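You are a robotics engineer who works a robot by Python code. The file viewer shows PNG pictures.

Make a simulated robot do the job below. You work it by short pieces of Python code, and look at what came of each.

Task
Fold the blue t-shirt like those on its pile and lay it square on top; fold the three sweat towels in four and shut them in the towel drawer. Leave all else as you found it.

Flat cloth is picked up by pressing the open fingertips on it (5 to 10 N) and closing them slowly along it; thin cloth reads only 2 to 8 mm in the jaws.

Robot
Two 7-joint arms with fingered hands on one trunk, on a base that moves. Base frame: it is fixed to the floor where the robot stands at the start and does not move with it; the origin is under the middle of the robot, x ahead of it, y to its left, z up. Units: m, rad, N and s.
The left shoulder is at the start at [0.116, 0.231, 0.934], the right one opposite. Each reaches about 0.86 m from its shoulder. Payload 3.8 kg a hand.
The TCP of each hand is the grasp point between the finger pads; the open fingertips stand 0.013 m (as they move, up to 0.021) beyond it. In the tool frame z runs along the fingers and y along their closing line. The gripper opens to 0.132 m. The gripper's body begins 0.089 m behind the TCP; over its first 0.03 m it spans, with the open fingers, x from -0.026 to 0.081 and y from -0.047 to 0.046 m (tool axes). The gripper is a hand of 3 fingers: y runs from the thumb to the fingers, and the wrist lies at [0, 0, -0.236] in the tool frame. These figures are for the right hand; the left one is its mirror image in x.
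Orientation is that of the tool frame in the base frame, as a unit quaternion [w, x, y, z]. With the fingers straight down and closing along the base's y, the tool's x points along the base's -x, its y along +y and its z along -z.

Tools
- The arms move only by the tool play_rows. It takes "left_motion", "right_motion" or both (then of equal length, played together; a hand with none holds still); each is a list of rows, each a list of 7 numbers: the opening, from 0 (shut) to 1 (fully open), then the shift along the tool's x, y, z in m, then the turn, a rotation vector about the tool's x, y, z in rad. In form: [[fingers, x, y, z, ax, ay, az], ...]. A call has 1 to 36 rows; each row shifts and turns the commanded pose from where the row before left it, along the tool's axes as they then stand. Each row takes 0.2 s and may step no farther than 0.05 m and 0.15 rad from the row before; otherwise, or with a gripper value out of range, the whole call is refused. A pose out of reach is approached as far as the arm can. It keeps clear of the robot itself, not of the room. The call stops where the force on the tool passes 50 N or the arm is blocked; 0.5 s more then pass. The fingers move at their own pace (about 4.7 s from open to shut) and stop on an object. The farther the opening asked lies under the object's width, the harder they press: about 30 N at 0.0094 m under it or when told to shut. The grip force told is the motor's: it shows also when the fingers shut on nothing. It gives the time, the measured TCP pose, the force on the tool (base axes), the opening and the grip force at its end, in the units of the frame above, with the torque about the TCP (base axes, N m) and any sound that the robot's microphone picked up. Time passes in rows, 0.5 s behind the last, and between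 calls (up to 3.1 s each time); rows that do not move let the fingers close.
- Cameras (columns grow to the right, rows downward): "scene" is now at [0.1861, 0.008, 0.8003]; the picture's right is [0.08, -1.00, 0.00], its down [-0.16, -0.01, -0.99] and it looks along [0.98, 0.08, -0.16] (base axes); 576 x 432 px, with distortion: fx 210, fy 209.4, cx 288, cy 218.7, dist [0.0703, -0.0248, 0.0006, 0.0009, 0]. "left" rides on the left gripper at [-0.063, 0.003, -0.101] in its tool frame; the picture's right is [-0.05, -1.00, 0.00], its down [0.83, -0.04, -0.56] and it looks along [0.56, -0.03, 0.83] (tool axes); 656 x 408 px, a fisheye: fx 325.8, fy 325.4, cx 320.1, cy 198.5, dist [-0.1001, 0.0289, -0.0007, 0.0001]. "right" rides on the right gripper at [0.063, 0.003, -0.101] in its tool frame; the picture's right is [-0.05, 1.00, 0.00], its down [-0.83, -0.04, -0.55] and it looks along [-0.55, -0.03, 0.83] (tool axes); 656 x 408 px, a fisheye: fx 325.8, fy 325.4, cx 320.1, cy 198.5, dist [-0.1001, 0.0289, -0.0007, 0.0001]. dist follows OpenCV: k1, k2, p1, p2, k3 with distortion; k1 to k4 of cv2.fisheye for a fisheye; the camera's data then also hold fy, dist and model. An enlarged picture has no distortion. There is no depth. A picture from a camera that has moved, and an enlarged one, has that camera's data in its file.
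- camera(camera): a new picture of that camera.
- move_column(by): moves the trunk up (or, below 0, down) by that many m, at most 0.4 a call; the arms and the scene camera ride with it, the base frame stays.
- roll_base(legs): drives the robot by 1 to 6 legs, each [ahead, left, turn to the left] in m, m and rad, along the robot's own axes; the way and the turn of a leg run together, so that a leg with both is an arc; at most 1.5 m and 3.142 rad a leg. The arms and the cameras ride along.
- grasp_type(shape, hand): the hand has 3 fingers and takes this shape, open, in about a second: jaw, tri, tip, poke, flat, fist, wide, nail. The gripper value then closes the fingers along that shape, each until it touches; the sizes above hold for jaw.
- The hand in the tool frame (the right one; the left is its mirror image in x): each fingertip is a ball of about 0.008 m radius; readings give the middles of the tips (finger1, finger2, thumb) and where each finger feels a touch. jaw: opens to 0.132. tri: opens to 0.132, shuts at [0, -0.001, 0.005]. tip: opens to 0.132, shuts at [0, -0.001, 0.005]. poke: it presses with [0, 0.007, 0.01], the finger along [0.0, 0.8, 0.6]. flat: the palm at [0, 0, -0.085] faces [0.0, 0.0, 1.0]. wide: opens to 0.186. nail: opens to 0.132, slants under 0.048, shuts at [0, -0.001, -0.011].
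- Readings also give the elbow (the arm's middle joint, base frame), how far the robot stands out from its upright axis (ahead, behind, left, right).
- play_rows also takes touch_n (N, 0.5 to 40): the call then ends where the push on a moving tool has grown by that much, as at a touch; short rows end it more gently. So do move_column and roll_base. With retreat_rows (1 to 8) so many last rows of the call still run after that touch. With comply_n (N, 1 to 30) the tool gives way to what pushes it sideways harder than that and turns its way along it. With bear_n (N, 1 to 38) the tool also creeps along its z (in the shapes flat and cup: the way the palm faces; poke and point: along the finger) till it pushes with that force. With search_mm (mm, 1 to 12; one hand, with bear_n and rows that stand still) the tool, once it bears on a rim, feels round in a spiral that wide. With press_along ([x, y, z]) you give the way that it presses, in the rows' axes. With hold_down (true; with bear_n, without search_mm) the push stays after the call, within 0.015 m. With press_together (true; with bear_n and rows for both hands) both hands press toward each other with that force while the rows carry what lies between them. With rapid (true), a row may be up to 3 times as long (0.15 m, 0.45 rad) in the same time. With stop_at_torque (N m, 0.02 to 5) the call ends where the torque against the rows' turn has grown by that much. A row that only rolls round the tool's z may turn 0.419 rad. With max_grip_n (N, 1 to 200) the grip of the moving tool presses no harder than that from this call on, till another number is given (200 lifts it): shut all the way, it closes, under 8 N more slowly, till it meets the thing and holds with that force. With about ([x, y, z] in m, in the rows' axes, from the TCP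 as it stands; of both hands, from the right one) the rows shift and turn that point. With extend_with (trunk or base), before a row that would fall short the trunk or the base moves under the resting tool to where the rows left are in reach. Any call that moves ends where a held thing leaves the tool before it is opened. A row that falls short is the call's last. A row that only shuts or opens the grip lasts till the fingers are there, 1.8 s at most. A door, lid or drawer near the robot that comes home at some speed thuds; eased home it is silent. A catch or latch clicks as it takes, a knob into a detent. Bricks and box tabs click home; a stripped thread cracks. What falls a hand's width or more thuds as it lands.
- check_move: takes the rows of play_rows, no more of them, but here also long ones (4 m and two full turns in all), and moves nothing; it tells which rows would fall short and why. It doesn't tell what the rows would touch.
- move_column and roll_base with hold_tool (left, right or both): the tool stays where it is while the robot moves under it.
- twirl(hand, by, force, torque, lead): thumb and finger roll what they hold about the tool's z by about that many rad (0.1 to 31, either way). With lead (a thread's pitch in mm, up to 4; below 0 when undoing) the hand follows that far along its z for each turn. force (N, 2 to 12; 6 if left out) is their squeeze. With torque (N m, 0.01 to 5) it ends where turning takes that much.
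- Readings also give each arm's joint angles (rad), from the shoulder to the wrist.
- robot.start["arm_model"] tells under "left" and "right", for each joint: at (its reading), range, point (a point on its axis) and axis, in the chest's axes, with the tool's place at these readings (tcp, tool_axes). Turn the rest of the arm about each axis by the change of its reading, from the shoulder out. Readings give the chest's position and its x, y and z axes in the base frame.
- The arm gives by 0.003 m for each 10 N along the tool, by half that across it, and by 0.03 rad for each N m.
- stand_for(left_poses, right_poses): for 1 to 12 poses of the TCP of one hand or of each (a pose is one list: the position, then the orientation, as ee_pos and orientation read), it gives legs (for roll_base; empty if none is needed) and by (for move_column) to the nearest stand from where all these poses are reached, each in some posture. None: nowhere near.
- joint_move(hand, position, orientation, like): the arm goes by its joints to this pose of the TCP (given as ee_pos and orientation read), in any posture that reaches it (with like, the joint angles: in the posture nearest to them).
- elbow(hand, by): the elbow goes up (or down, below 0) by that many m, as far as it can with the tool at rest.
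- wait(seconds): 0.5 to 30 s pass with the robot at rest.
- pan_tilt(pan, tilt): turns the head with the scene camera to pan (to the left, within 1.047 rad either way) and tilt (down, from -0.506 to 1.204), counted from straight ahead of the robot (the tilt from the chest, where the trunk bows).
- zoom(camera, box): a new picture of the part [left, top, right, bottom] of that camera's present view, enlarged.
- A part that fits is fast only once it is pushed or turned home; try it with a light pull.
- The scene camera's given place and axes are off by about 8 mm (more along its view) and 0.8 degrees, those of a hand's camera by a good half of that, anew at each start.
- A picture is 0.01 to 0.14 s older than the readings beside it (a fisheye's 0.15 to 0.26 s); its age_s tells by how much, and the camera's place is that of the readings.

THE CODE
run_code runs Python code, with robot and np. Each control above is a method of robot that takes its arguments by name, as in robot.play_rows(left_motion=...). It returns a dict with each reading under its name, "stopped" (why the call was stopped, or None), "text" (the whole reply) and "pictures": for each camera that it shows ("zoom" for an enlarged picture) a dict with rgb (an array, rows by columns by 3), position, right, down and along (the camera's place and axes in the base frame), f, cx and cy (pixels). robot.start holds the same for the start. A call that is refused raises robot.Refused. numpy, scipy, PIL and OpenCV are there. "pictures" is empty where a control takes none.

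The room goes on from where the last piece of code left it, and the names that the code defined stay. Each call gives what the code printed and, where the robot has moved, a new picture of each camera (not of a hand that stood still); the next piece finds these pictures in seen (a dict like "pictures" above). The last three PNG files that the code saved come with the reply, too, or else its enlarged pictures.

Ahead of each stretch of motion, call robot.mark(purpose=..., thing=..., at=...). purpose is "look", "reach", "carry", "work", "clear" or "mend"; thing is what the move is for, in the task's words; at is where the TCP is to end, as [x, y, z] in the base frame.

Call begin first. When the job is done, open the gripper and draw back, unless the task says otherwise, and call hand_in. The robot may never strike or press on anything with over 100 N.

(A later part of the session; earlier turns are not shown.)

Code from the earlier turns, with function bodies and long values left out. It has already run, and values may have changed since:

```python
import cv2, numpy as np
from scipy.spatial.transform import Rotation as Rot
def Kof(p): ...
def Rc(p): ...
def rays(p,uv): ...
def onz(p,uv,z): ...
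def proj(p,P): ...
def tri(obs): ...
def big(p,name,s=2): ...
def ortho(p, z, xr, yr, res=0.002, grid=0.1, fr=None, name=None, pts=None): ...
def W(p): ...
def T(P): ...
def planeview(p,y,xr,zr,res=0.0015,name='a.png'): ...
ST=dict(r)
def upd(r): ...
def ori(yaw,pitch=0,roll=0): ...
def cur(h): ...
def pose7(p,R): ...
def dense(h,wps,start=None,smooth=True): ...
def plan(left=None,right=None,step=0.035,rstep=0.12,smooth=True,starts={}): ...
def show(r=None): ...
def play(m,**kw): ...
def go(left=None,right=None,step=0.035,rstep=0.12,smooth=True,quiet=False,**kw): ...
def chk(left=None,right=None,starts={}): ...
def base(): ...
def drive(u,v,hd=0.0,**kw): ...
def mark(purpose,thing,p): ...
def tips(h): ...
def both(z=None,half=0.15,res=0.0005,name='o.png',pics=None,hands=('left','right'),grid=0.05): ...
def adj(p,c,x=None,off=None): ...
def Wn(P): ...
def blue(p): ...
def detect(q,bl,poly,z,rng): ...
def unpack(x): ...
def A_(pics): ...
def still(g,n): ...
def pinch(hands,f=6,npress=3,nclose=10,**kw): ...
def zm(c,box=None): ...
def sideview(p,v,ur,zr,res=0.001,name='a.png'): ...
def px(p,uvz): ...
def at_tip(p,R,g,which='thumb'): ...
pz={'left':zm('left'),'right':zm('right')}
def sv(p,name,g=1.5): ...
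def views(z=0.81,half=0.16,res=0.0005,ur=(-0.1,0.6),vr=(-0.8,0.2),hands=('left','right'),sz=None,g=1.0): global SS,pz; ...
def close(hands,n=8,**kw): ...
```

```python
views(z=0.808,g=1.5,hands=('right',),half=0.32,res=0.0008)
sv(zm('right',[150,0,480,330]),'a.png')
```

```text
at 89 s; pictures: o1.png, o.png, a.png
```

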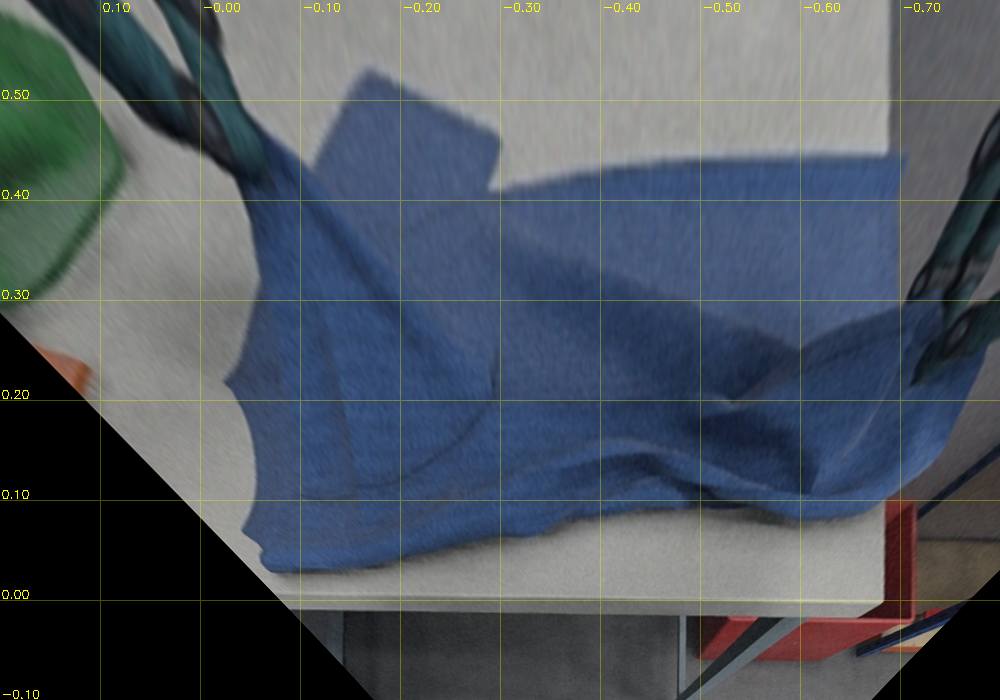

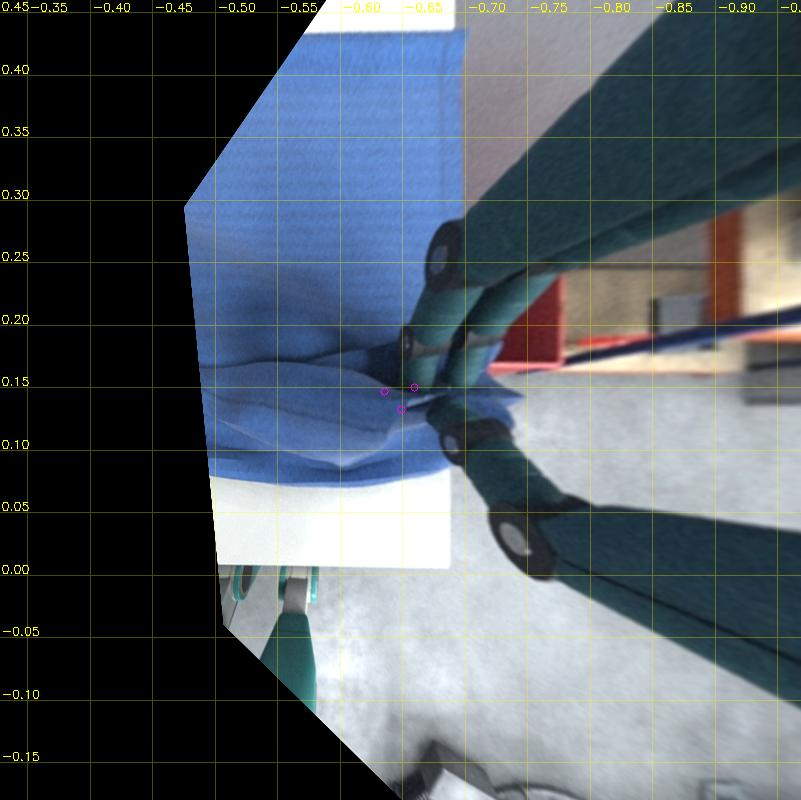

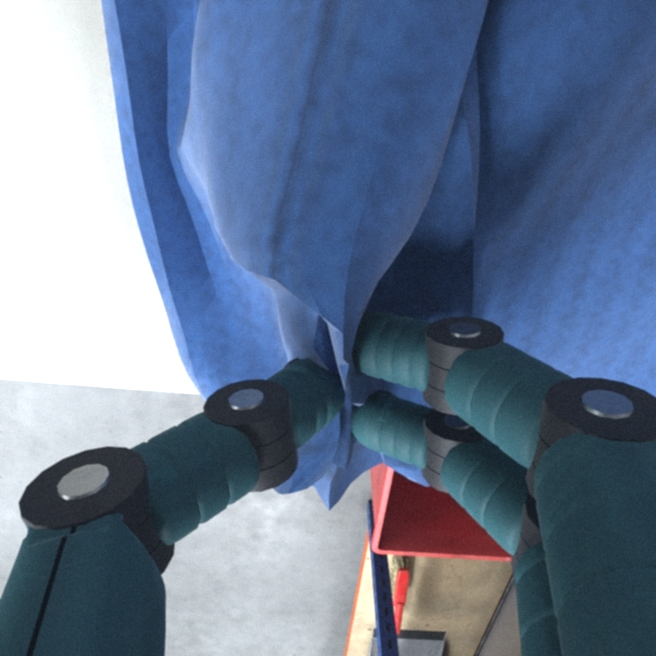

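```python
r=go(None,[((0.12,-0.648,0.856),None,0.32)],step=0.003,quiet=True)
r=go(None,[((0.115,-0.635,0.88),None,0.32)],step=0.015)
views(z=0.825,g=1.5,hands=('right',),half=0.14,res=0.00035)
sv(zm('scene',[340,140,480,245]),'a.png')
```

```text
left p [ 0.2   -0.195  0.91 ] y [-0.9   0.42 -0.04] z [ 0.05  0.   -1.  ] F [ 0.4 -0.3 -0.1] w 0.0043 gf 29.6 q [ 1.42  0.87 -1.23  1.26 -1.65  1.46  0.25]
right p [ 0.116 -0.635  0.88 ] y [0.99 0.14 0.  ] z [ 0.  0. -1.] F [-0.3  0.3  0. ] w 0.0421 gf 0.1 q [ 1.31  0.99 -1.22  1.64  1.46 -1.44  0.78]
base [-0.371 -0.423] 0.0 t 91.9 stopped None
  > right joints allow a turn about the tool's z of: [2.269, -3.665]
at 92 s; pictures: scene, right, o1.png, o.png, a.png
```

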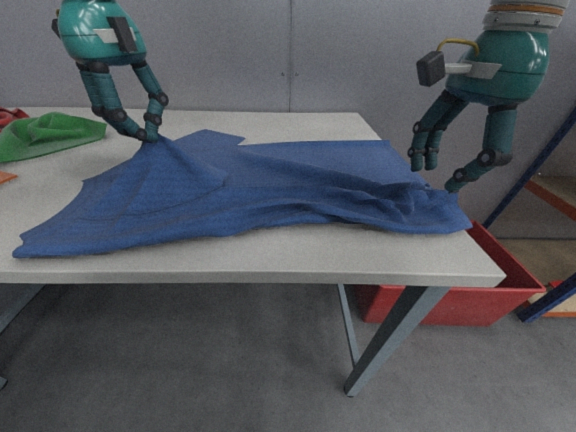

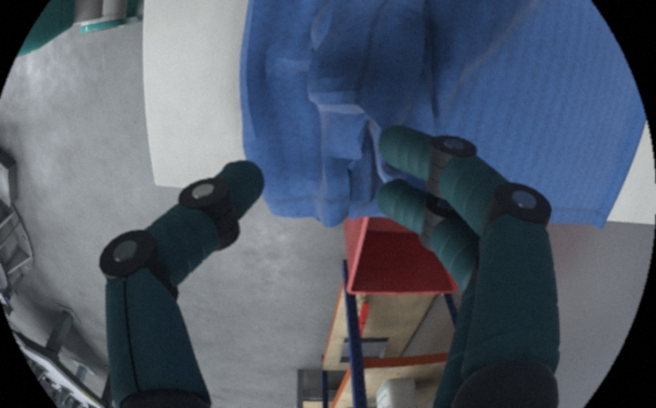

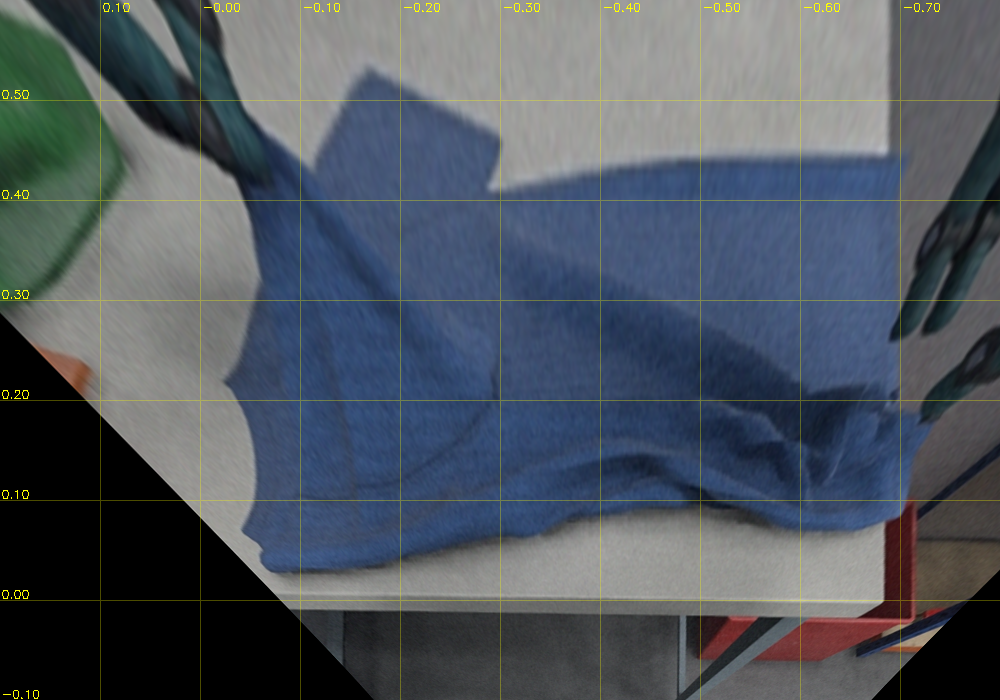

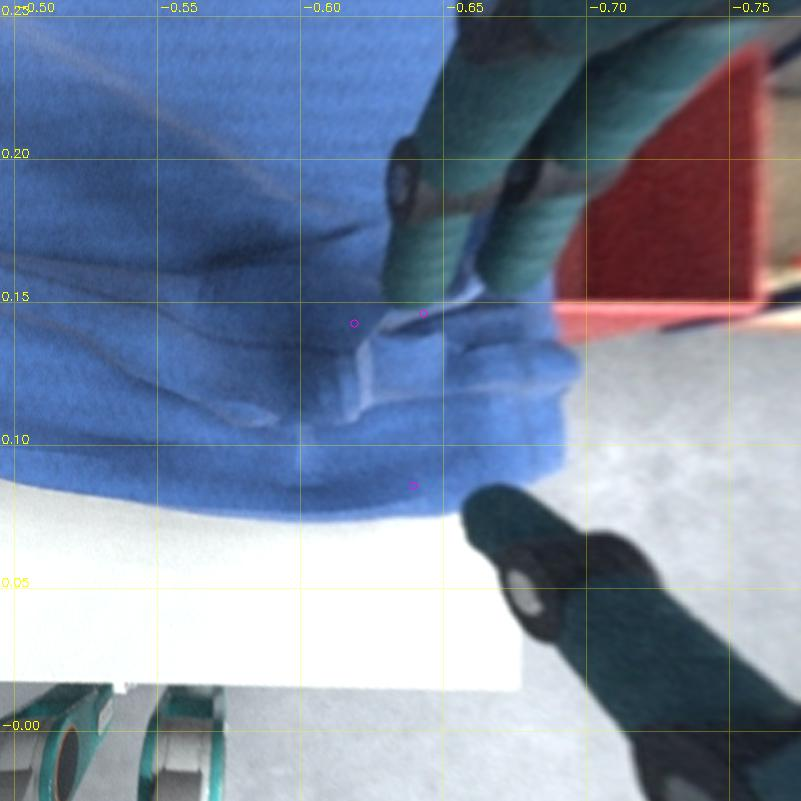

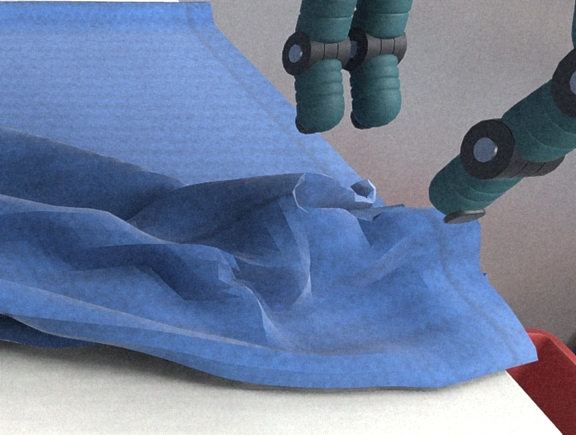

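```python
sz=zm('scene',[340,140,480,245]); rz=zm('right',[270,40,450,240]); sv(rz,'b.png',1.6)
X,e=tri([(sz,(299,177)),(pz['right'],px(pz['right'],(0.137,-0.622,0.825)))]); print(T(X),e)
X,e=tri([(sz,(372,186)),(pz['right'],px(pz['right'],(0.157,-0.665,0.825)))]); print(T(X),e)
X,e=tri([(sz,(232,255)),(pz['right'],px(pz['right'],(0.112,-0.585,0.825)))]); print(T(X),e)
sz2=zm('scene',[375,165,455,225]); sv(sz2,'a.png',1.6)
```

```text
[ 0.1311 -0.6119  0.8578] [array([0., 0.]), array([ 0., -0.])]
[ 0.1518 -0.6565  0.841 ] [array([-2.5,  0.2]), array([-0.4,  0.7])]
[ 0.1113 -0.585   0.8361] [array([-2.6, -0.6]), array([-0.6,  1. ])]
at 92 s; pictures: b.png, a.png
```

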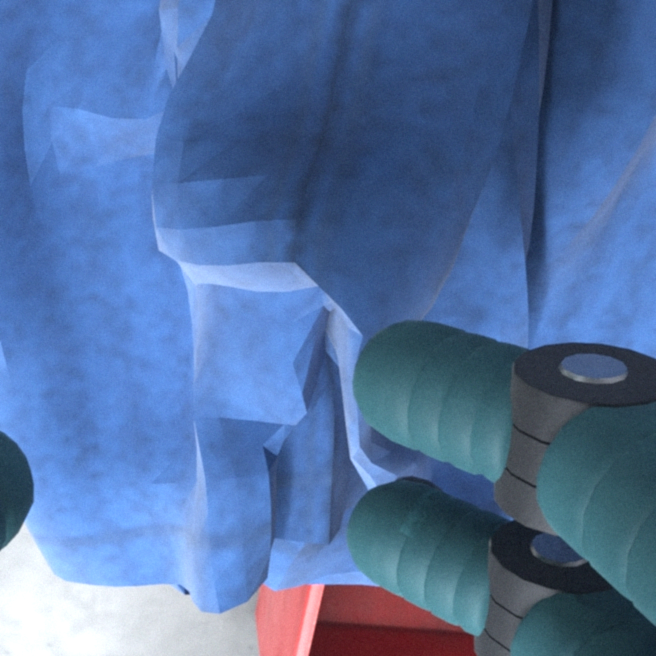

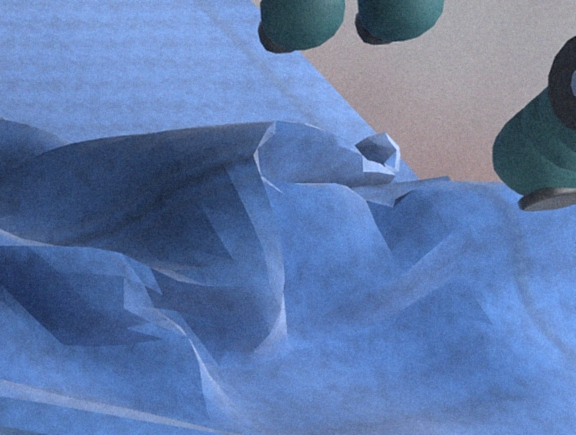

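```python
mark('mend','blue t-shirt',(0.131,-0.612,0.84))
r=go(None,[((0.128,-0.612,0.875),ori(5),0.32),((0.128,-0.612,0.840),)],step=0.012,quiet=True)
close(['right'],max_grip_n=10)
if ST['right_grip_width']>0.002:
    r=go([((0.16,-0.195,0.965),ori(165))],[((0.09,-0.612,0.89),)],step=0.015)
sv(zm('scene',[340,110,520,245]),'a.png')
```

```text
left p [ 0.2   -0.195  0.91 ] y [-0.9   0.42 -0.04] z [ 0.05  0.   -1.  ] F [ 0.4 -0.2 -0.1] w 0.0043 gf 30.1 q [ 1.42  0.87 -1.23  1.27 -1.65  1.46  0.25]
right p [ 0.128 -0.612  0.84 ] y [ 1.    0.09 -0.  ] z [-0.  0. -1.] F [-0.1 -0.   0.2] w 0.0078 gf 9.4 q [ 1.29  0.88 -1.27  1.52  1.42 -1.39  0.83]
base [-0.371 -0.423] 0.0 t 97.0 stopped None
  > left_mean force: [0.28, -0.28, -0.05]
  > right_mean force: [-0.11, 0.11, 0.02]
  > right joints allow a turn about the tool's z of: [2.443, -3.84]
left p [ 0.159 -0.195  0.965] y [-0.97  0.25 -0.  ] z [ 0. -0. -1.] F [ 0.2 -0.3  0. ] w 0.0043 gf 30.4 q [ 1.47  0.98 -1.19  1.45 -1.56  1.57  0.52]
right p [ 0.09  -0.612  0.89 ] y [ 1.    0.09 -0.  ] z [-0.  0. -1.] F [ 0.3  0.2 -0.4] w 0.0078 gf 9.8 q [ 1.32  0.99 -1.22  1.75  1.47 -1.47  0.94]
base [-0.371 -0.423] 0.0 t 98.4 stopped None
  > left joints allow a turn about the tool's z of: [3.491, -2.443]
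  > right joints allow a turn about the tool's z of: [2.094, -3.84]
at 98 s; pictures: scene, right, left, a.png
```

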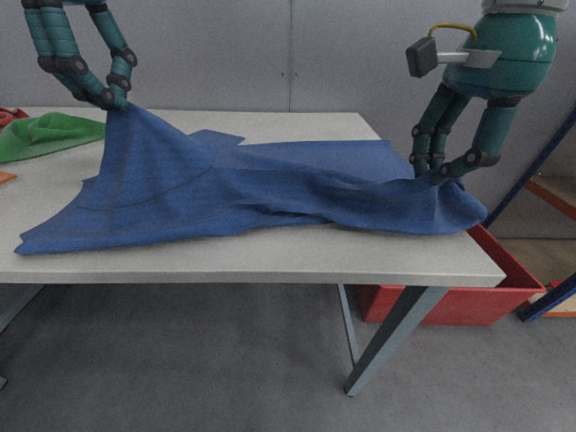

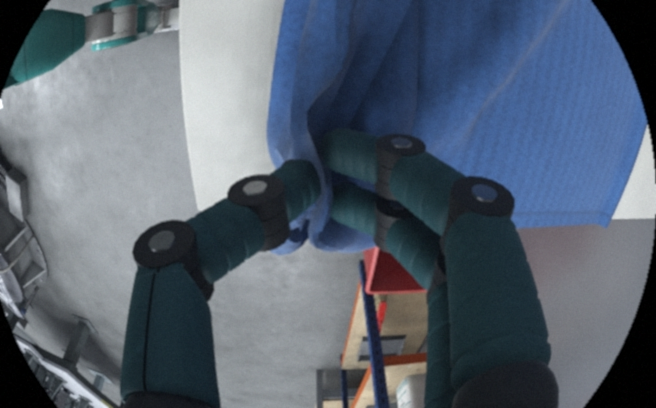

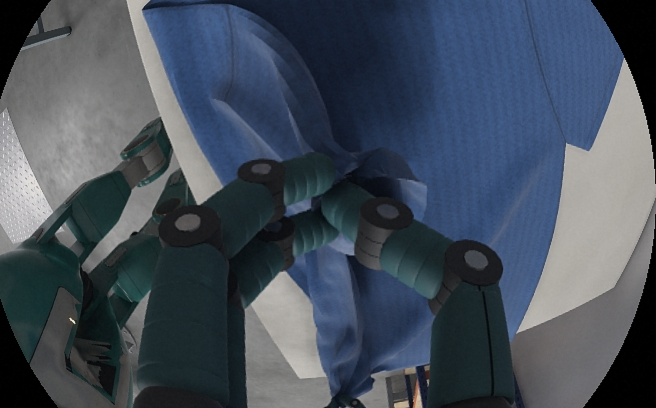

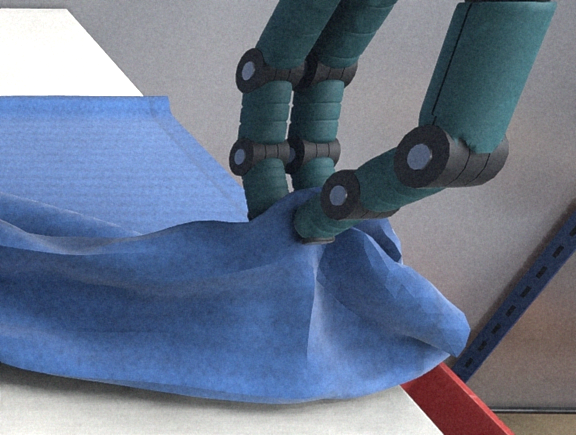

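```python
Lw=[((0.06,-0.19,1.005),ori(178)),((-0.04,-0.18,1.0),ori(192)),((-0.115,-0.17,0.945),ori(205))]
Rw=[((0.03,-0.615,0.895),ori(3)),((-0.03,-0.615,0.875),ori(0)),((-0.07,-0.612,0.85),ori(0,-10))]
mark('mend','blue t-shirt',(-0.115,-0.17,0.945))
r=go(Lw,Rw,step=0.022)
views(z=0.808,g=1.5,half=0.4,res=0.001)
```

```text
left p [-0.106 -0.17   0.954] y [-0.92 -0.39  0.01] z [-0.01  0.   -1.  ] F [ 0.6 -0.5 -0.1] w 0.0035 gf 29.9 q [ 0.65  1.09 -0.31  2.51 -1.63  2.01  1.72]
right p [-0.07  -0.612  0.85 ] y [ 0.99  0.   -0.17] z [-0.17 -0.   -0.99] F [ 0.4  0.1 -0.2] w 0.0055 gf 9.8 q [ 1.17  1.11 -1.27  2.19  1.46 -1.45  1.32]
base [-0.371 -0.423] 0.0 t 102.2 stopped None
  > left hand out of reach, approached as far as the arm can: row 14 (row 14: joint 4, 6 at its end (1 is at the shoulder); short by 0.013 m and 0.035 rad)
  > left joints allow a turn about the tool's z of: [4.712, -1.222]
  > right joints allow a turn about the tool's z of: [1.745, -4.189]
at 103 s; pictures: scene, right, left, o1.png, o.png
```

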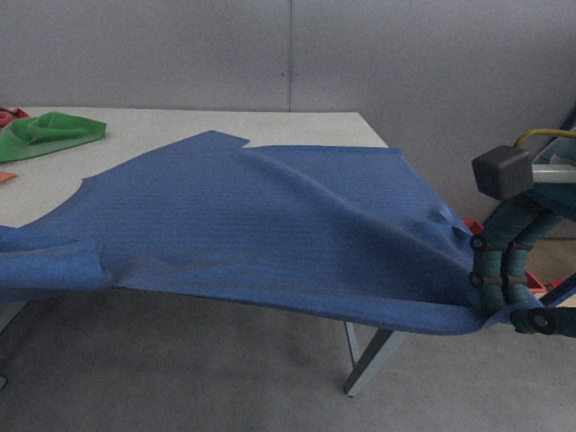

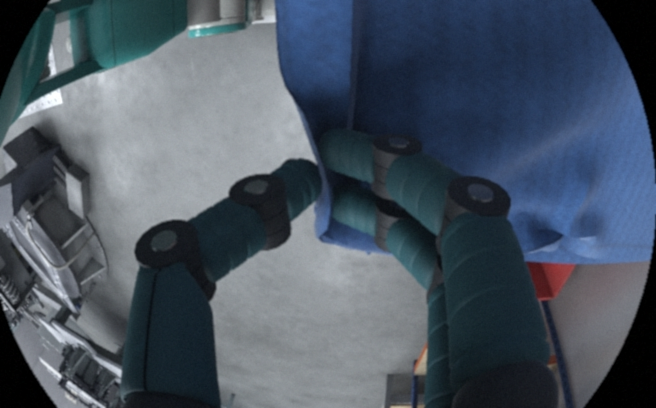

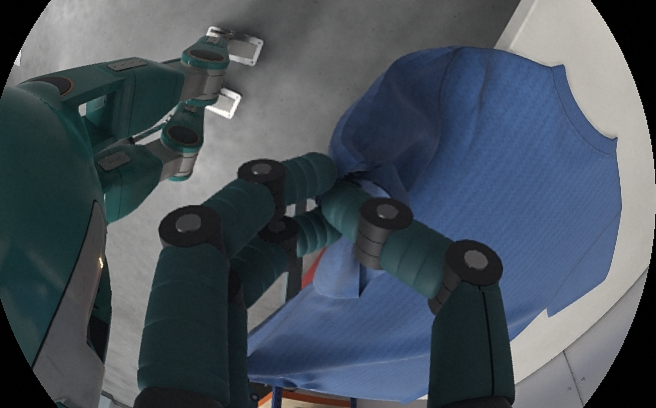

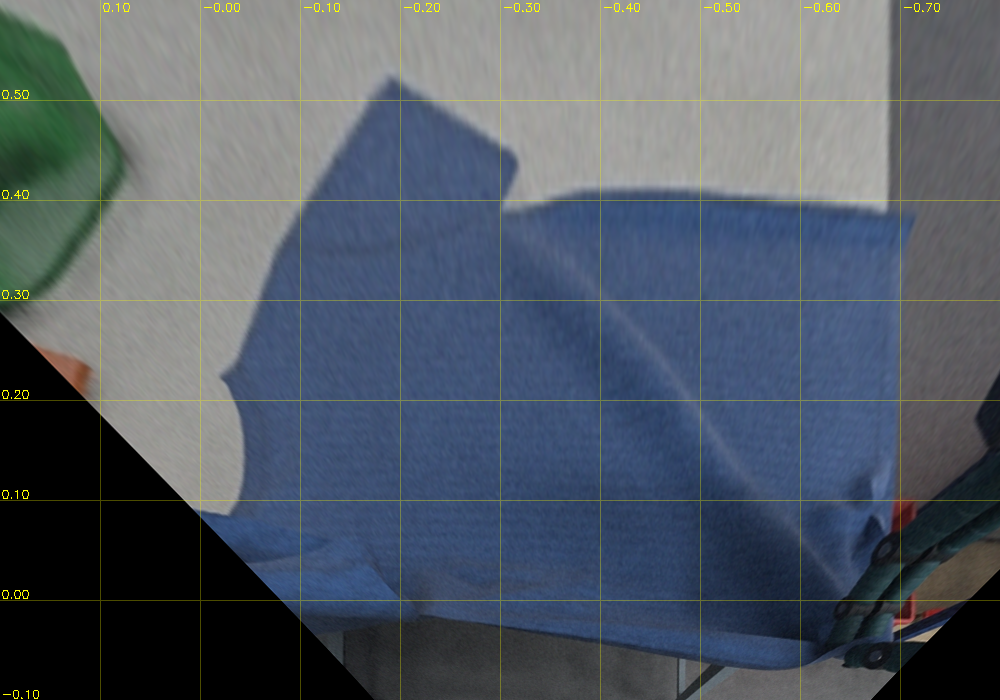

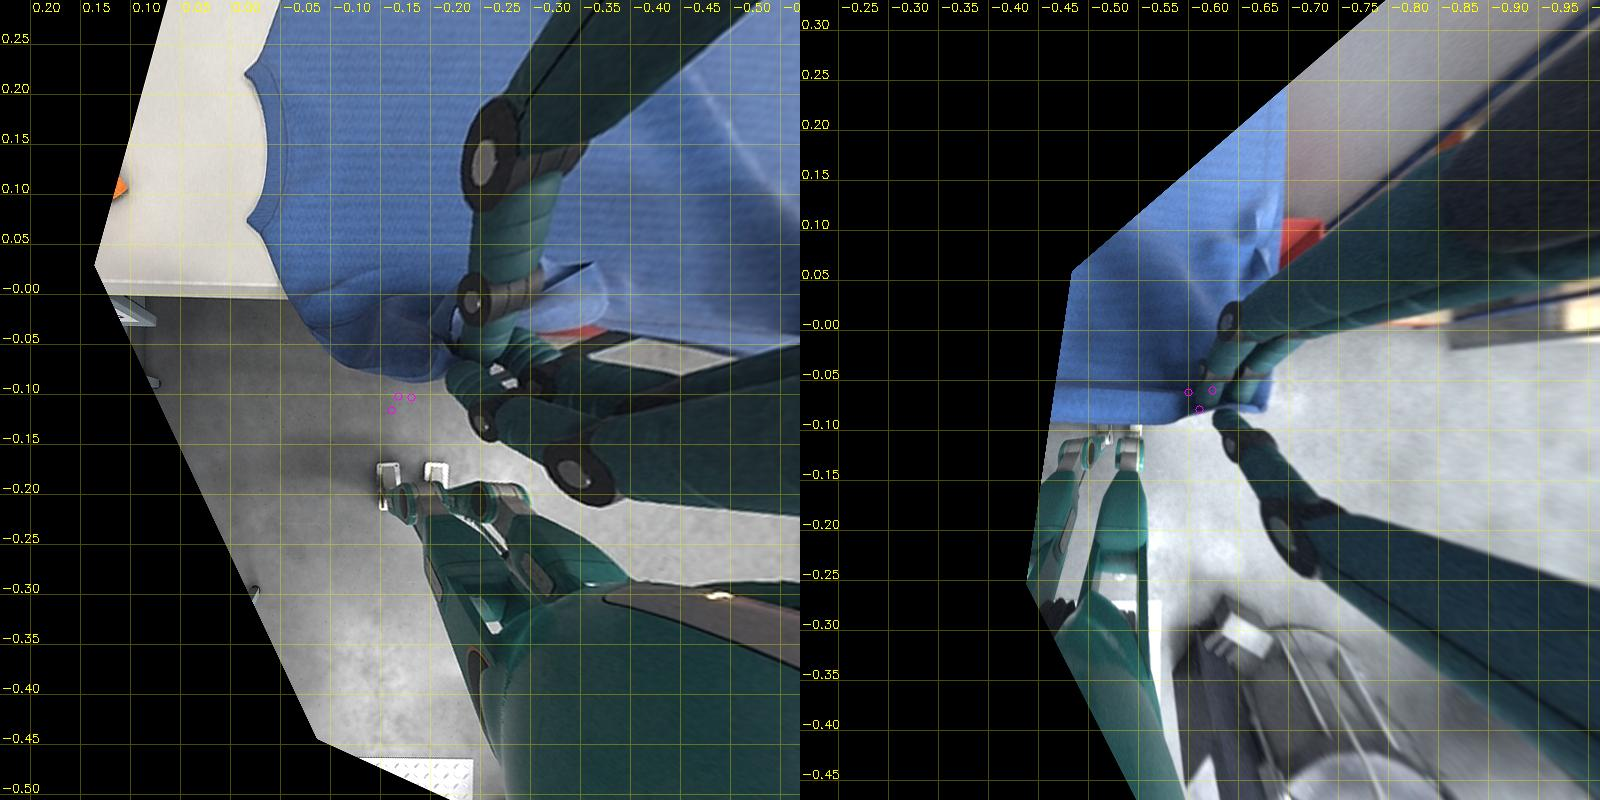

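```python
Lw=[((-0.07,-0.18,0.975),ori(197)),((0.01,-0.19,1.0),ori(180)),((0.10,-0.192,0.985),ori(167)),((0.175,-0.192,0.925),ori(156)),((0.213,-0.192,0.838),ori(149))]
Rw=[((-0.045,-0.612,0.875),ori(0,-10)),((0.0,-0.612,0.895),ori(0,-12)),((0.045,-0.612,0.887),ori(0,-14)),((0.08,-0.612,0.862),ori(0,-17)),((0.098,-0.612,0.835),ori(0,-20))]
mark('work','blue t-shirt',(0.213,-0.192,0.838))
r=go(Lw,Rw,step=0.025)
views(z=0.812,g=1.5,half=0.25,res=0.0007)
```

```text
left p [ 0.213 -0.192  0.838] y [-0.86  0.51 -0.01] z [ 0.01 -0.   -1.  ] F [ 0.1 -0.1  0.4] w 0.0035 gf 30.2 q [ 1.27  0.69 -1.07  1.01 -1.82  1.47  0.  ]
right p [ 0.098 -0.612  0.834] y [ 0.94 -0.   -0.34] z [-0.34 -0.   -0.94] F [ 0.1  0.1 -0.2] w 0.0055 gf 10.2 q [ 1.32  0.73 -1.29  1.2   1.67 -1.62  0.72]
base [-0.371 -0.423] 0.0 t 106.8 stopped None
  > left joints allow a turn about the tool's z of: [2.967, -3.142]
  > right joints allow a turn about the tool's z of: [2.269, -3.665]
at 107 s; pictures: scene, right, left, o1.png, o.png
```

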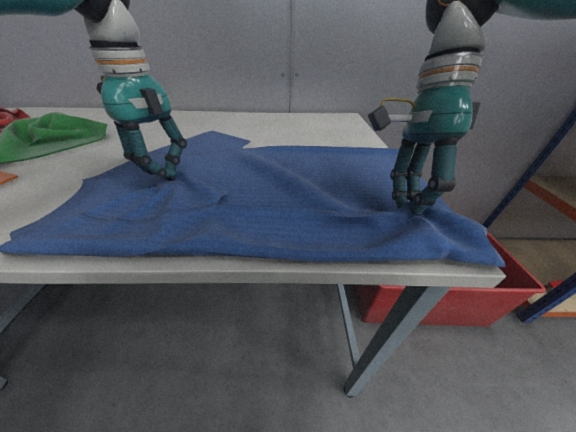

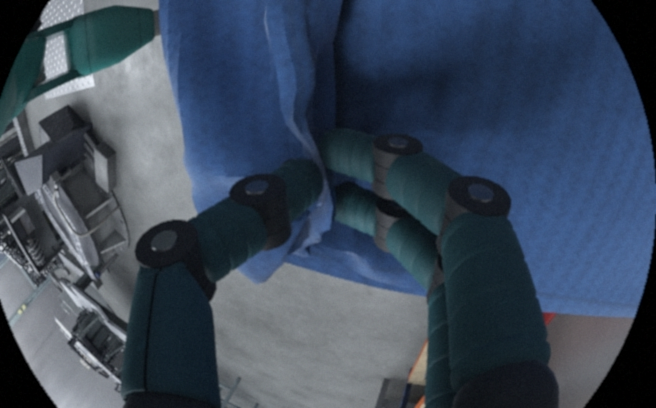

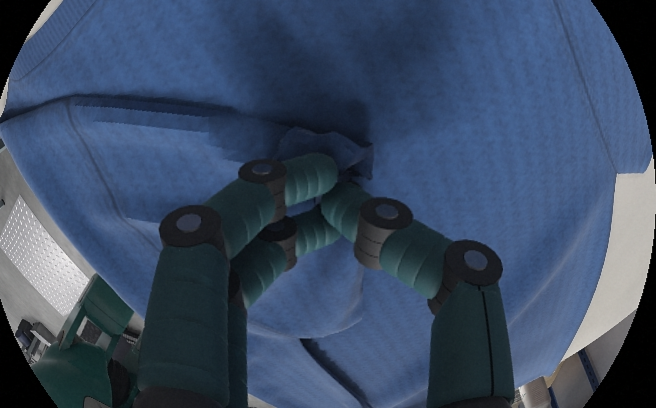

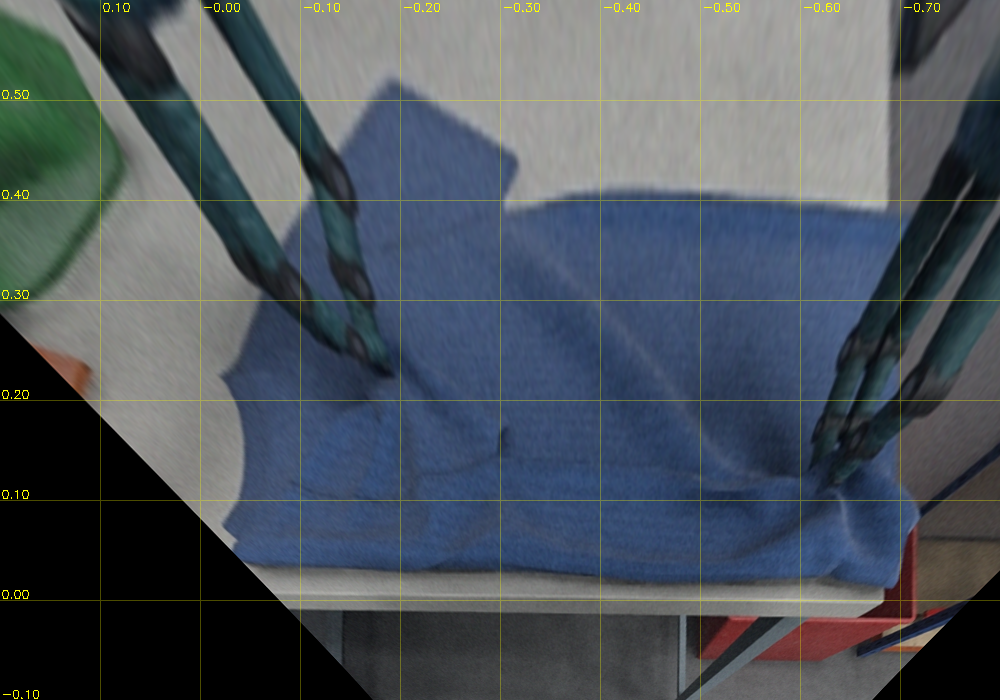

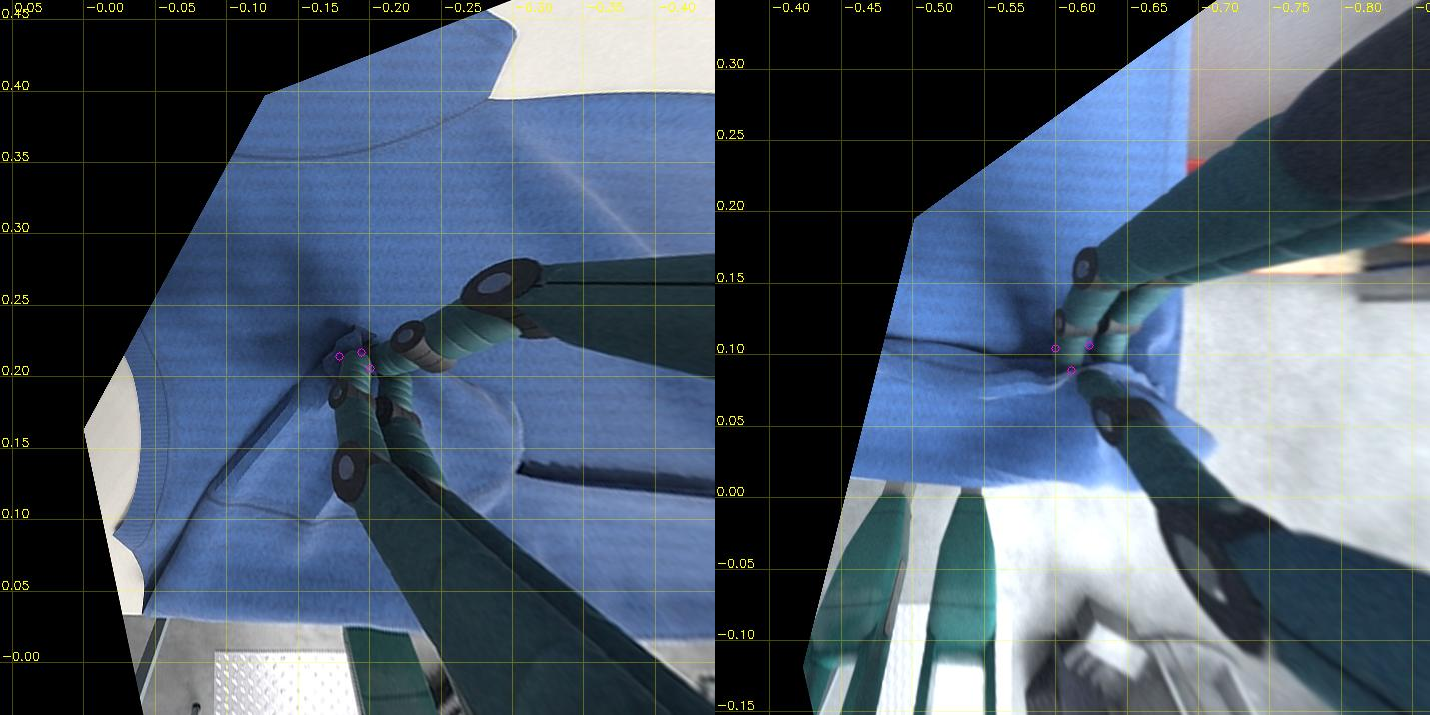

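```python
mark('clear','blue t-shirt',(0.23,-0.2,0.88))
r=go([((0.222,-0.197,0.838),None,0.2)],[((0.112,-0.612,0.834),ori(0,-15),0.2)],step=0.003,quiet=True)
r=go([((0.235,-0.205,0.885),None,0.3)],[((0.135,-0.615,0.885),ori(0,0),0.3)],step=0.02)
views(z=0.812,g=1.5,half=0.2,res=0.0006)
sv(zm('scene',[370,160,520,275]),'a.png')
```

```text
left p [ 0.235 -0.205  0.884] y [-0.86  0.51 -0.01] z [ 0.01 -0.   -1.  ] F [ 0.3 -0.1  0.4] w 0.0382 gf 0.1 q [ 1.38  0.64 -1.06  0.9  -1.79  1.54 -0.04]
right p [ 0.135 -0.616  0.885] y [1. 0. 0.] z [ 0. -0. -1.] F [-0.1  0.3 -0.6] w 0.0394 gf 0.1 q [ 1.35  0.91 -1.24  1.54  1.48 -1.45  0.9 ]
base [-0.371 -0.423] 0.0 t 109.2 stopped None
  > left joints allow a turn about the tool's z of: [2.967, -3.142]
  > right joints allow a turn about the tool's z of: [2.094, -3.84]
at 109 s; pictures: scene, right, left, o1.png, o.png, a.png
```

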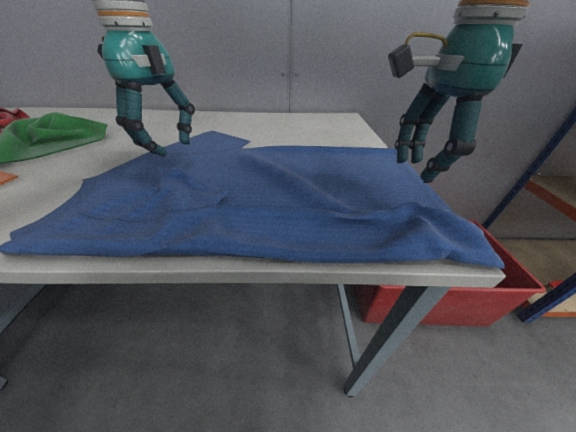

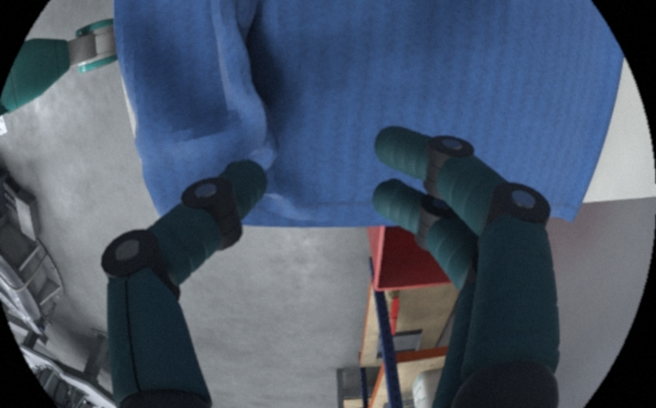

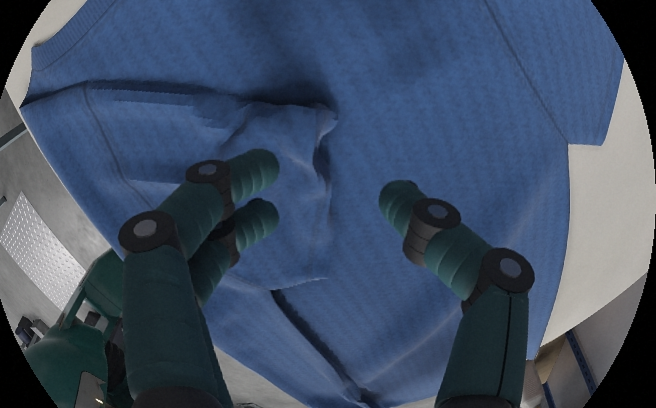

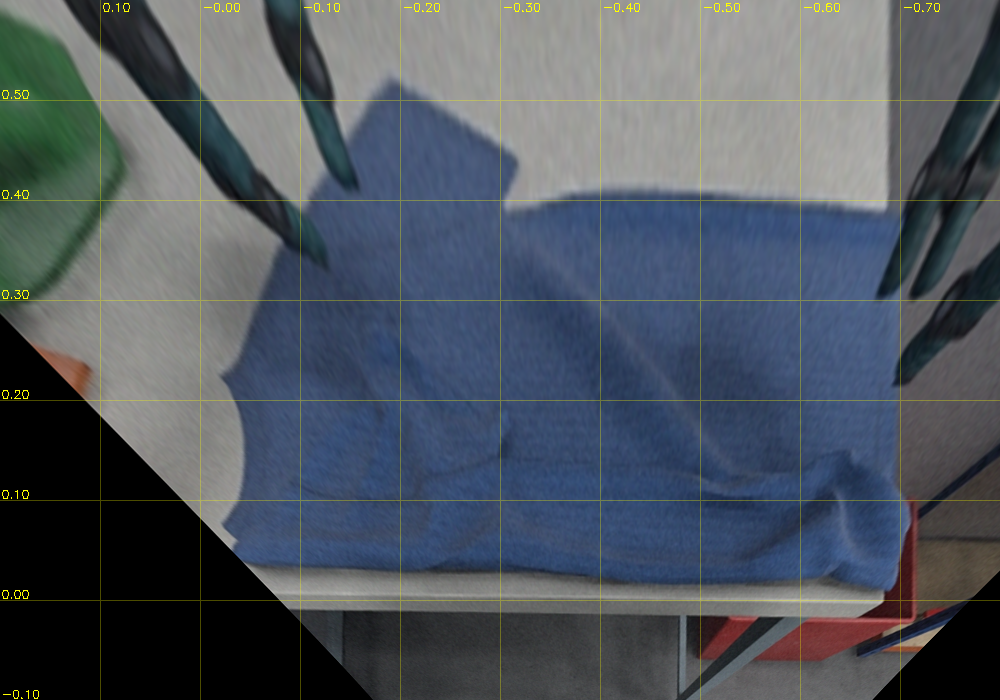

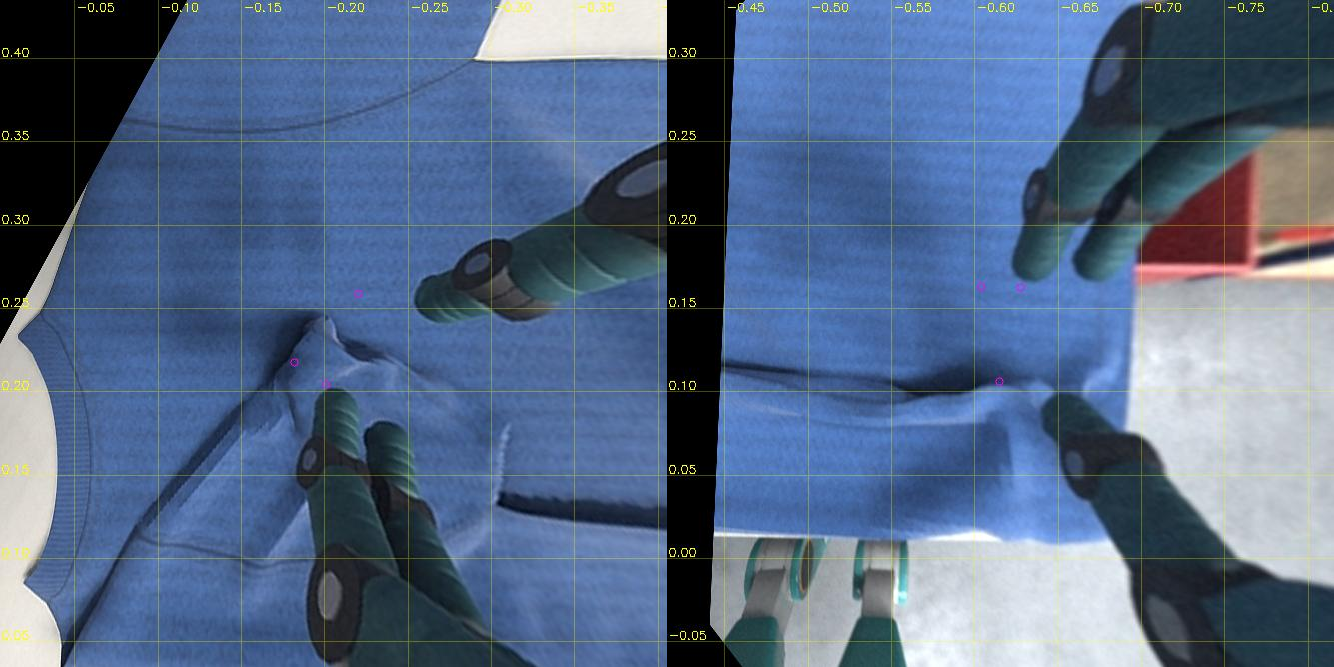

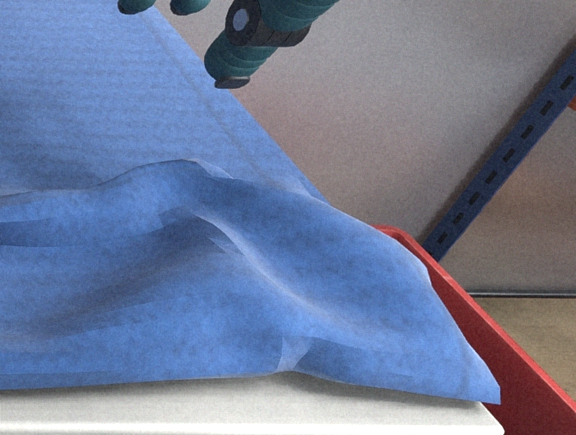

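```python
mark('reach','blue t-shirt',(0.475,-0.232,0.86))
r=drive(-0.165,-0.44)
r=upd(robot.pan_tilt(pan=0.0,tilt=0.92))
r=go([((0.475,-0.232,0.86),ori(149),0.22)],[((0.38,-0.655,0.875),ori(0),0.3)])
views(z=0.808,g=1.3,half=0.13,res=0.0004)
```

```text
left p [ 0.434 -0.221  0.884] y [-0.86  0.51 -0.  ] z [ 0. -0. -1.] F [ 0.2 -0.2  0. ] w 0.0386 gf 0.1 q [ 1.38  0.64 -1.06  0.89 -1.79  1.54 -0.05]
right p [ 0.334 -0.631  0.885] y [1. 0. 0.] z [ 0.  0. -1.] F [ 0.2 -0.   0.1] w 0.0394 gf 0.1 q [ 1.35  0.91 -1.24  1.53  1.48 -1.46  0.9 ]
base [-0.171 -0.435] 0.001 t 115.5 stopped stopped in leg 1: the robot was blocked (the scanner: something stands in the base's way); the commanded pose is now the measured one
  > stops so far: 1
  > stopped in leg 1: the robot was blocked (the scanner: something stands in the base's way); the commanded pose is now the measured one
left p [ 0.469 -0.231  0.863] y [-0.86  0.52 -0.  ] z [-0.   -0.01 -1.  ] F [ 0.1  0.1 -0.1] w 0.0281 gf 0.1 q [ 1.52  0.32 -1.14  0.17 -1.72  1.43 -0.4 ]
right p [ 0.381 -0.655  0.875] y [ 1.  0. -0.] z [-0.  0. -1.] F [0.1 0.3 0.2] w 0.0394 gf 0.0 q [ 1.36  0.84 -1.24  1.27  1.48 -1.44  0.7 ]
base [-0.172 -0.435] 0.001 t 117.6 stopped None
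  > left hand out of reach, approached as far as the arm can: row 2 (row 2: the arm is stretched; short by 0.007 m and 0.0 rad)
  > left joints allow a turn about the tool's z of: [2.618, -3.316]
  > right joints allow a turn about the tool's z of: [2.269, -3.665]
  > stops so far: 1
at 118 s; pictures: scene, right, left, o1.png, o.png
```

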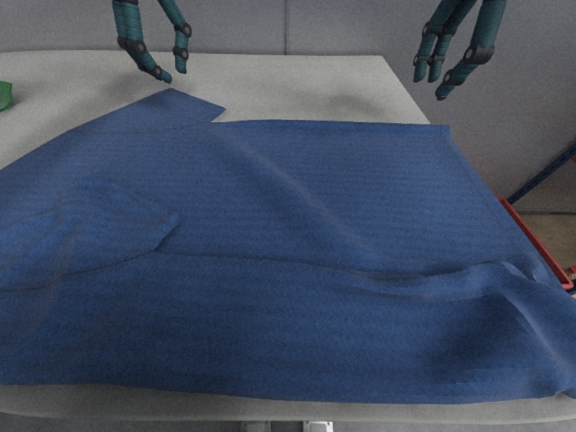

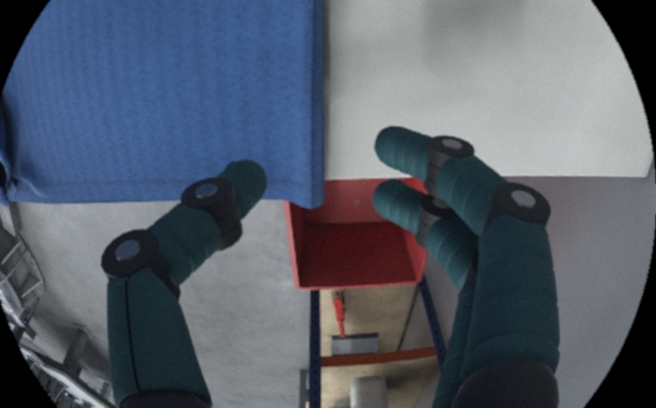

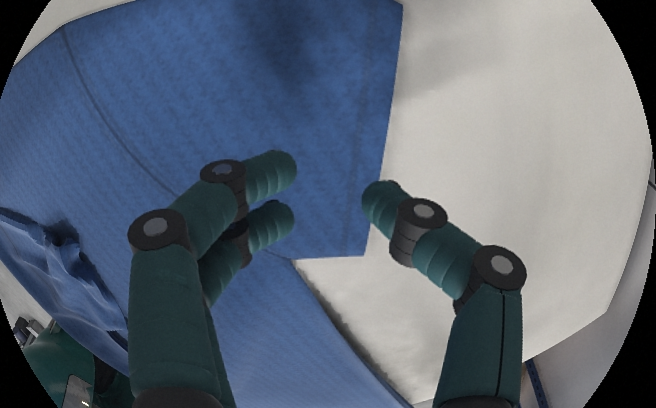

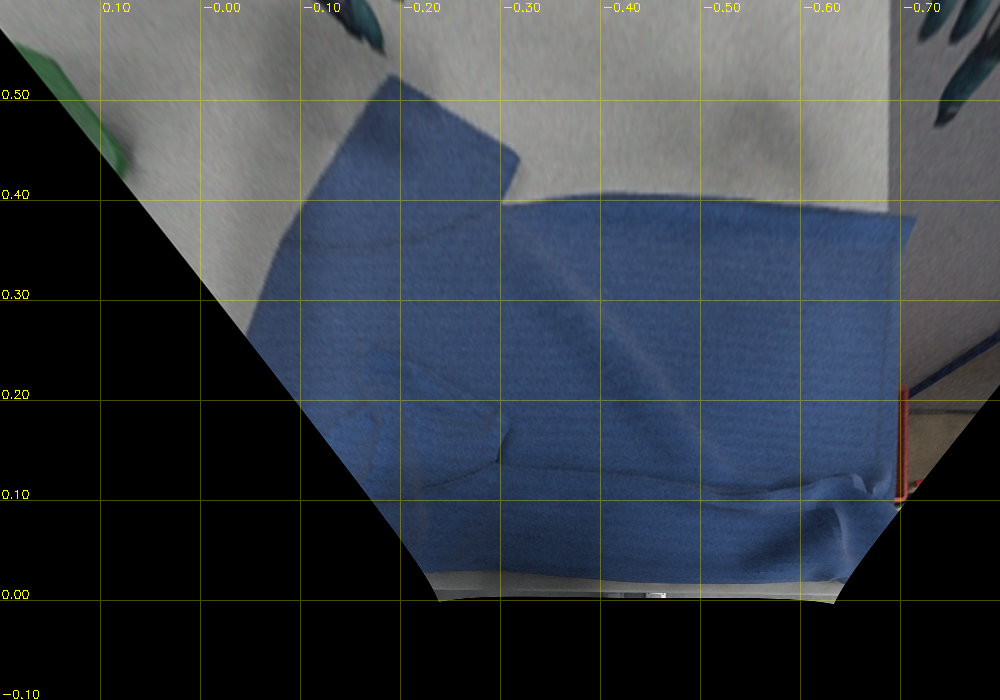

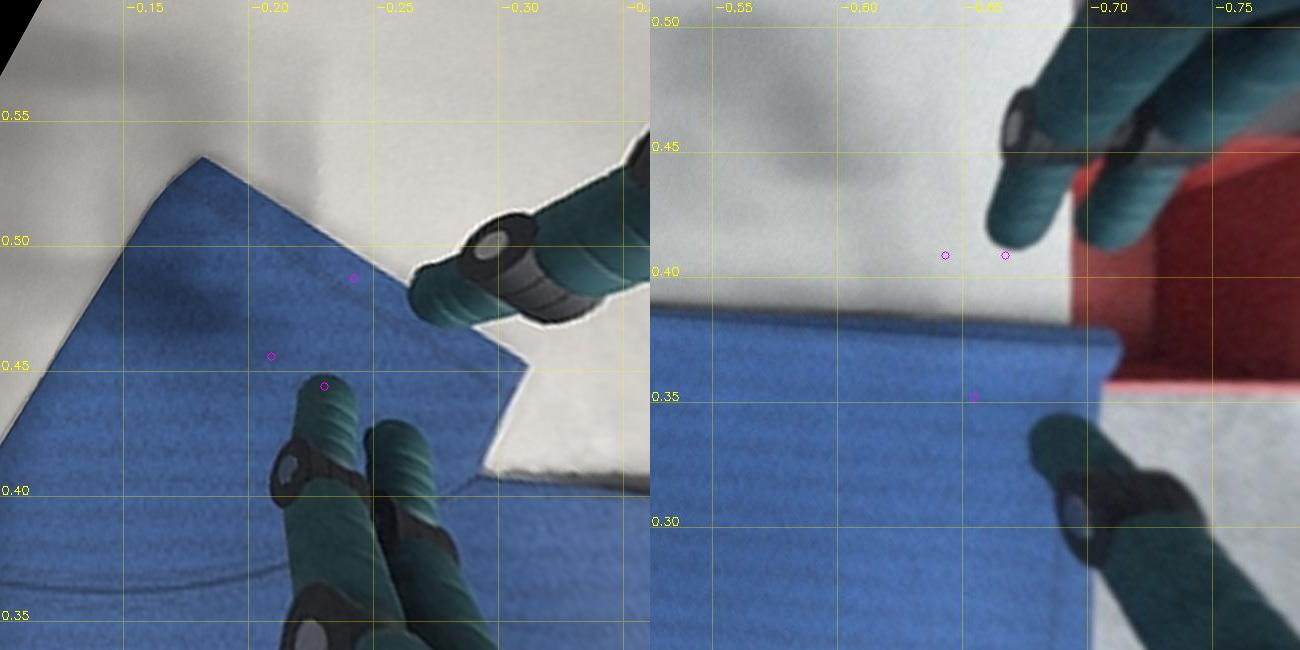

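```python
def lean(R,ax,deg):
    ax=np.array(ax,float); return Rot.from_rotvec(ax/np.linalg.norm(ax)*np.radians(deg))*R
for p,R in [((0.479,-0.256,0.816),ori(148)),((0.479,-0.256,0.816),lean(ori(148),(0.85,-0.53,0),10)),((0.466,-0.277,0.816),lean(ori(148),(0.85,-0.53,0),8)),((0.479,-0.256,0.816),ori(148,5))]:
    print(R.as_matrix()[:,2]); chk([(p,R)])
print(robot.stand_for(left_poses=[pose7((0.479,-0.256,0.816),ori(148))],right_poses=[pose7((0.375,-0.655,0.816),ori(0))])['text'])
print(ST['trunk travel left (down, up)'],ST['chest position'])
```

```text
[ 0.  0. -1.]
2 left hand would fall short: row 1, 2 (row 1: the arm is stretched; short by 0.023 m and 0.0 rad; the last pose is in reach with the trunk moved by -0.1 m; with extend_with the robot looks for a place from which the rows are in reach)
left fingertips at the last pose, as now bent (base frame): [[0.976, -0.354, 0.811], [0.958, -0.37, 0.811], [0.995, -0.394, 0.813]]
[ 0.0919  0.1474 -0.9848]
2 left hand would fall short: row 2 (row 2: the arm is stretched; short by 0.019 m and 0.052 rad; the last pose is in reach with the trunk moved by -0.05 m; with extend_with the robot looks for a place from which the rows are in reach)
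left fingertips at the last pose, as now bent (base frame): [[0.976, -0.354, 0.813], [0.958, -0.37, 0.809], [0.996, -0.394, 0.813]]
[ 0.0736  0.1181 -0.9903]
2 every row is in reach
left fingertips at the last pose, as now bent (base frame): [[0.958, -0.371, 0.813], [0.94, -0.386, 0.809], [0.977, -0.411, 0.813]]
[ 0.0872  0.     -0.9962]
2 every row is in reach
left fingertips at the last pose, as now bent (base frame): [[0.976, -0.354, 0.81], [0.958, -0.37, 0.809], [0.995, -0.394, 0.814]]
legs: [[0.075, 0.075, 0.0]]
by: -0.1
[-0.481, 0.001] [0.2892, -0.3681, 1.1833]
at 118 s; pictures: scene
```

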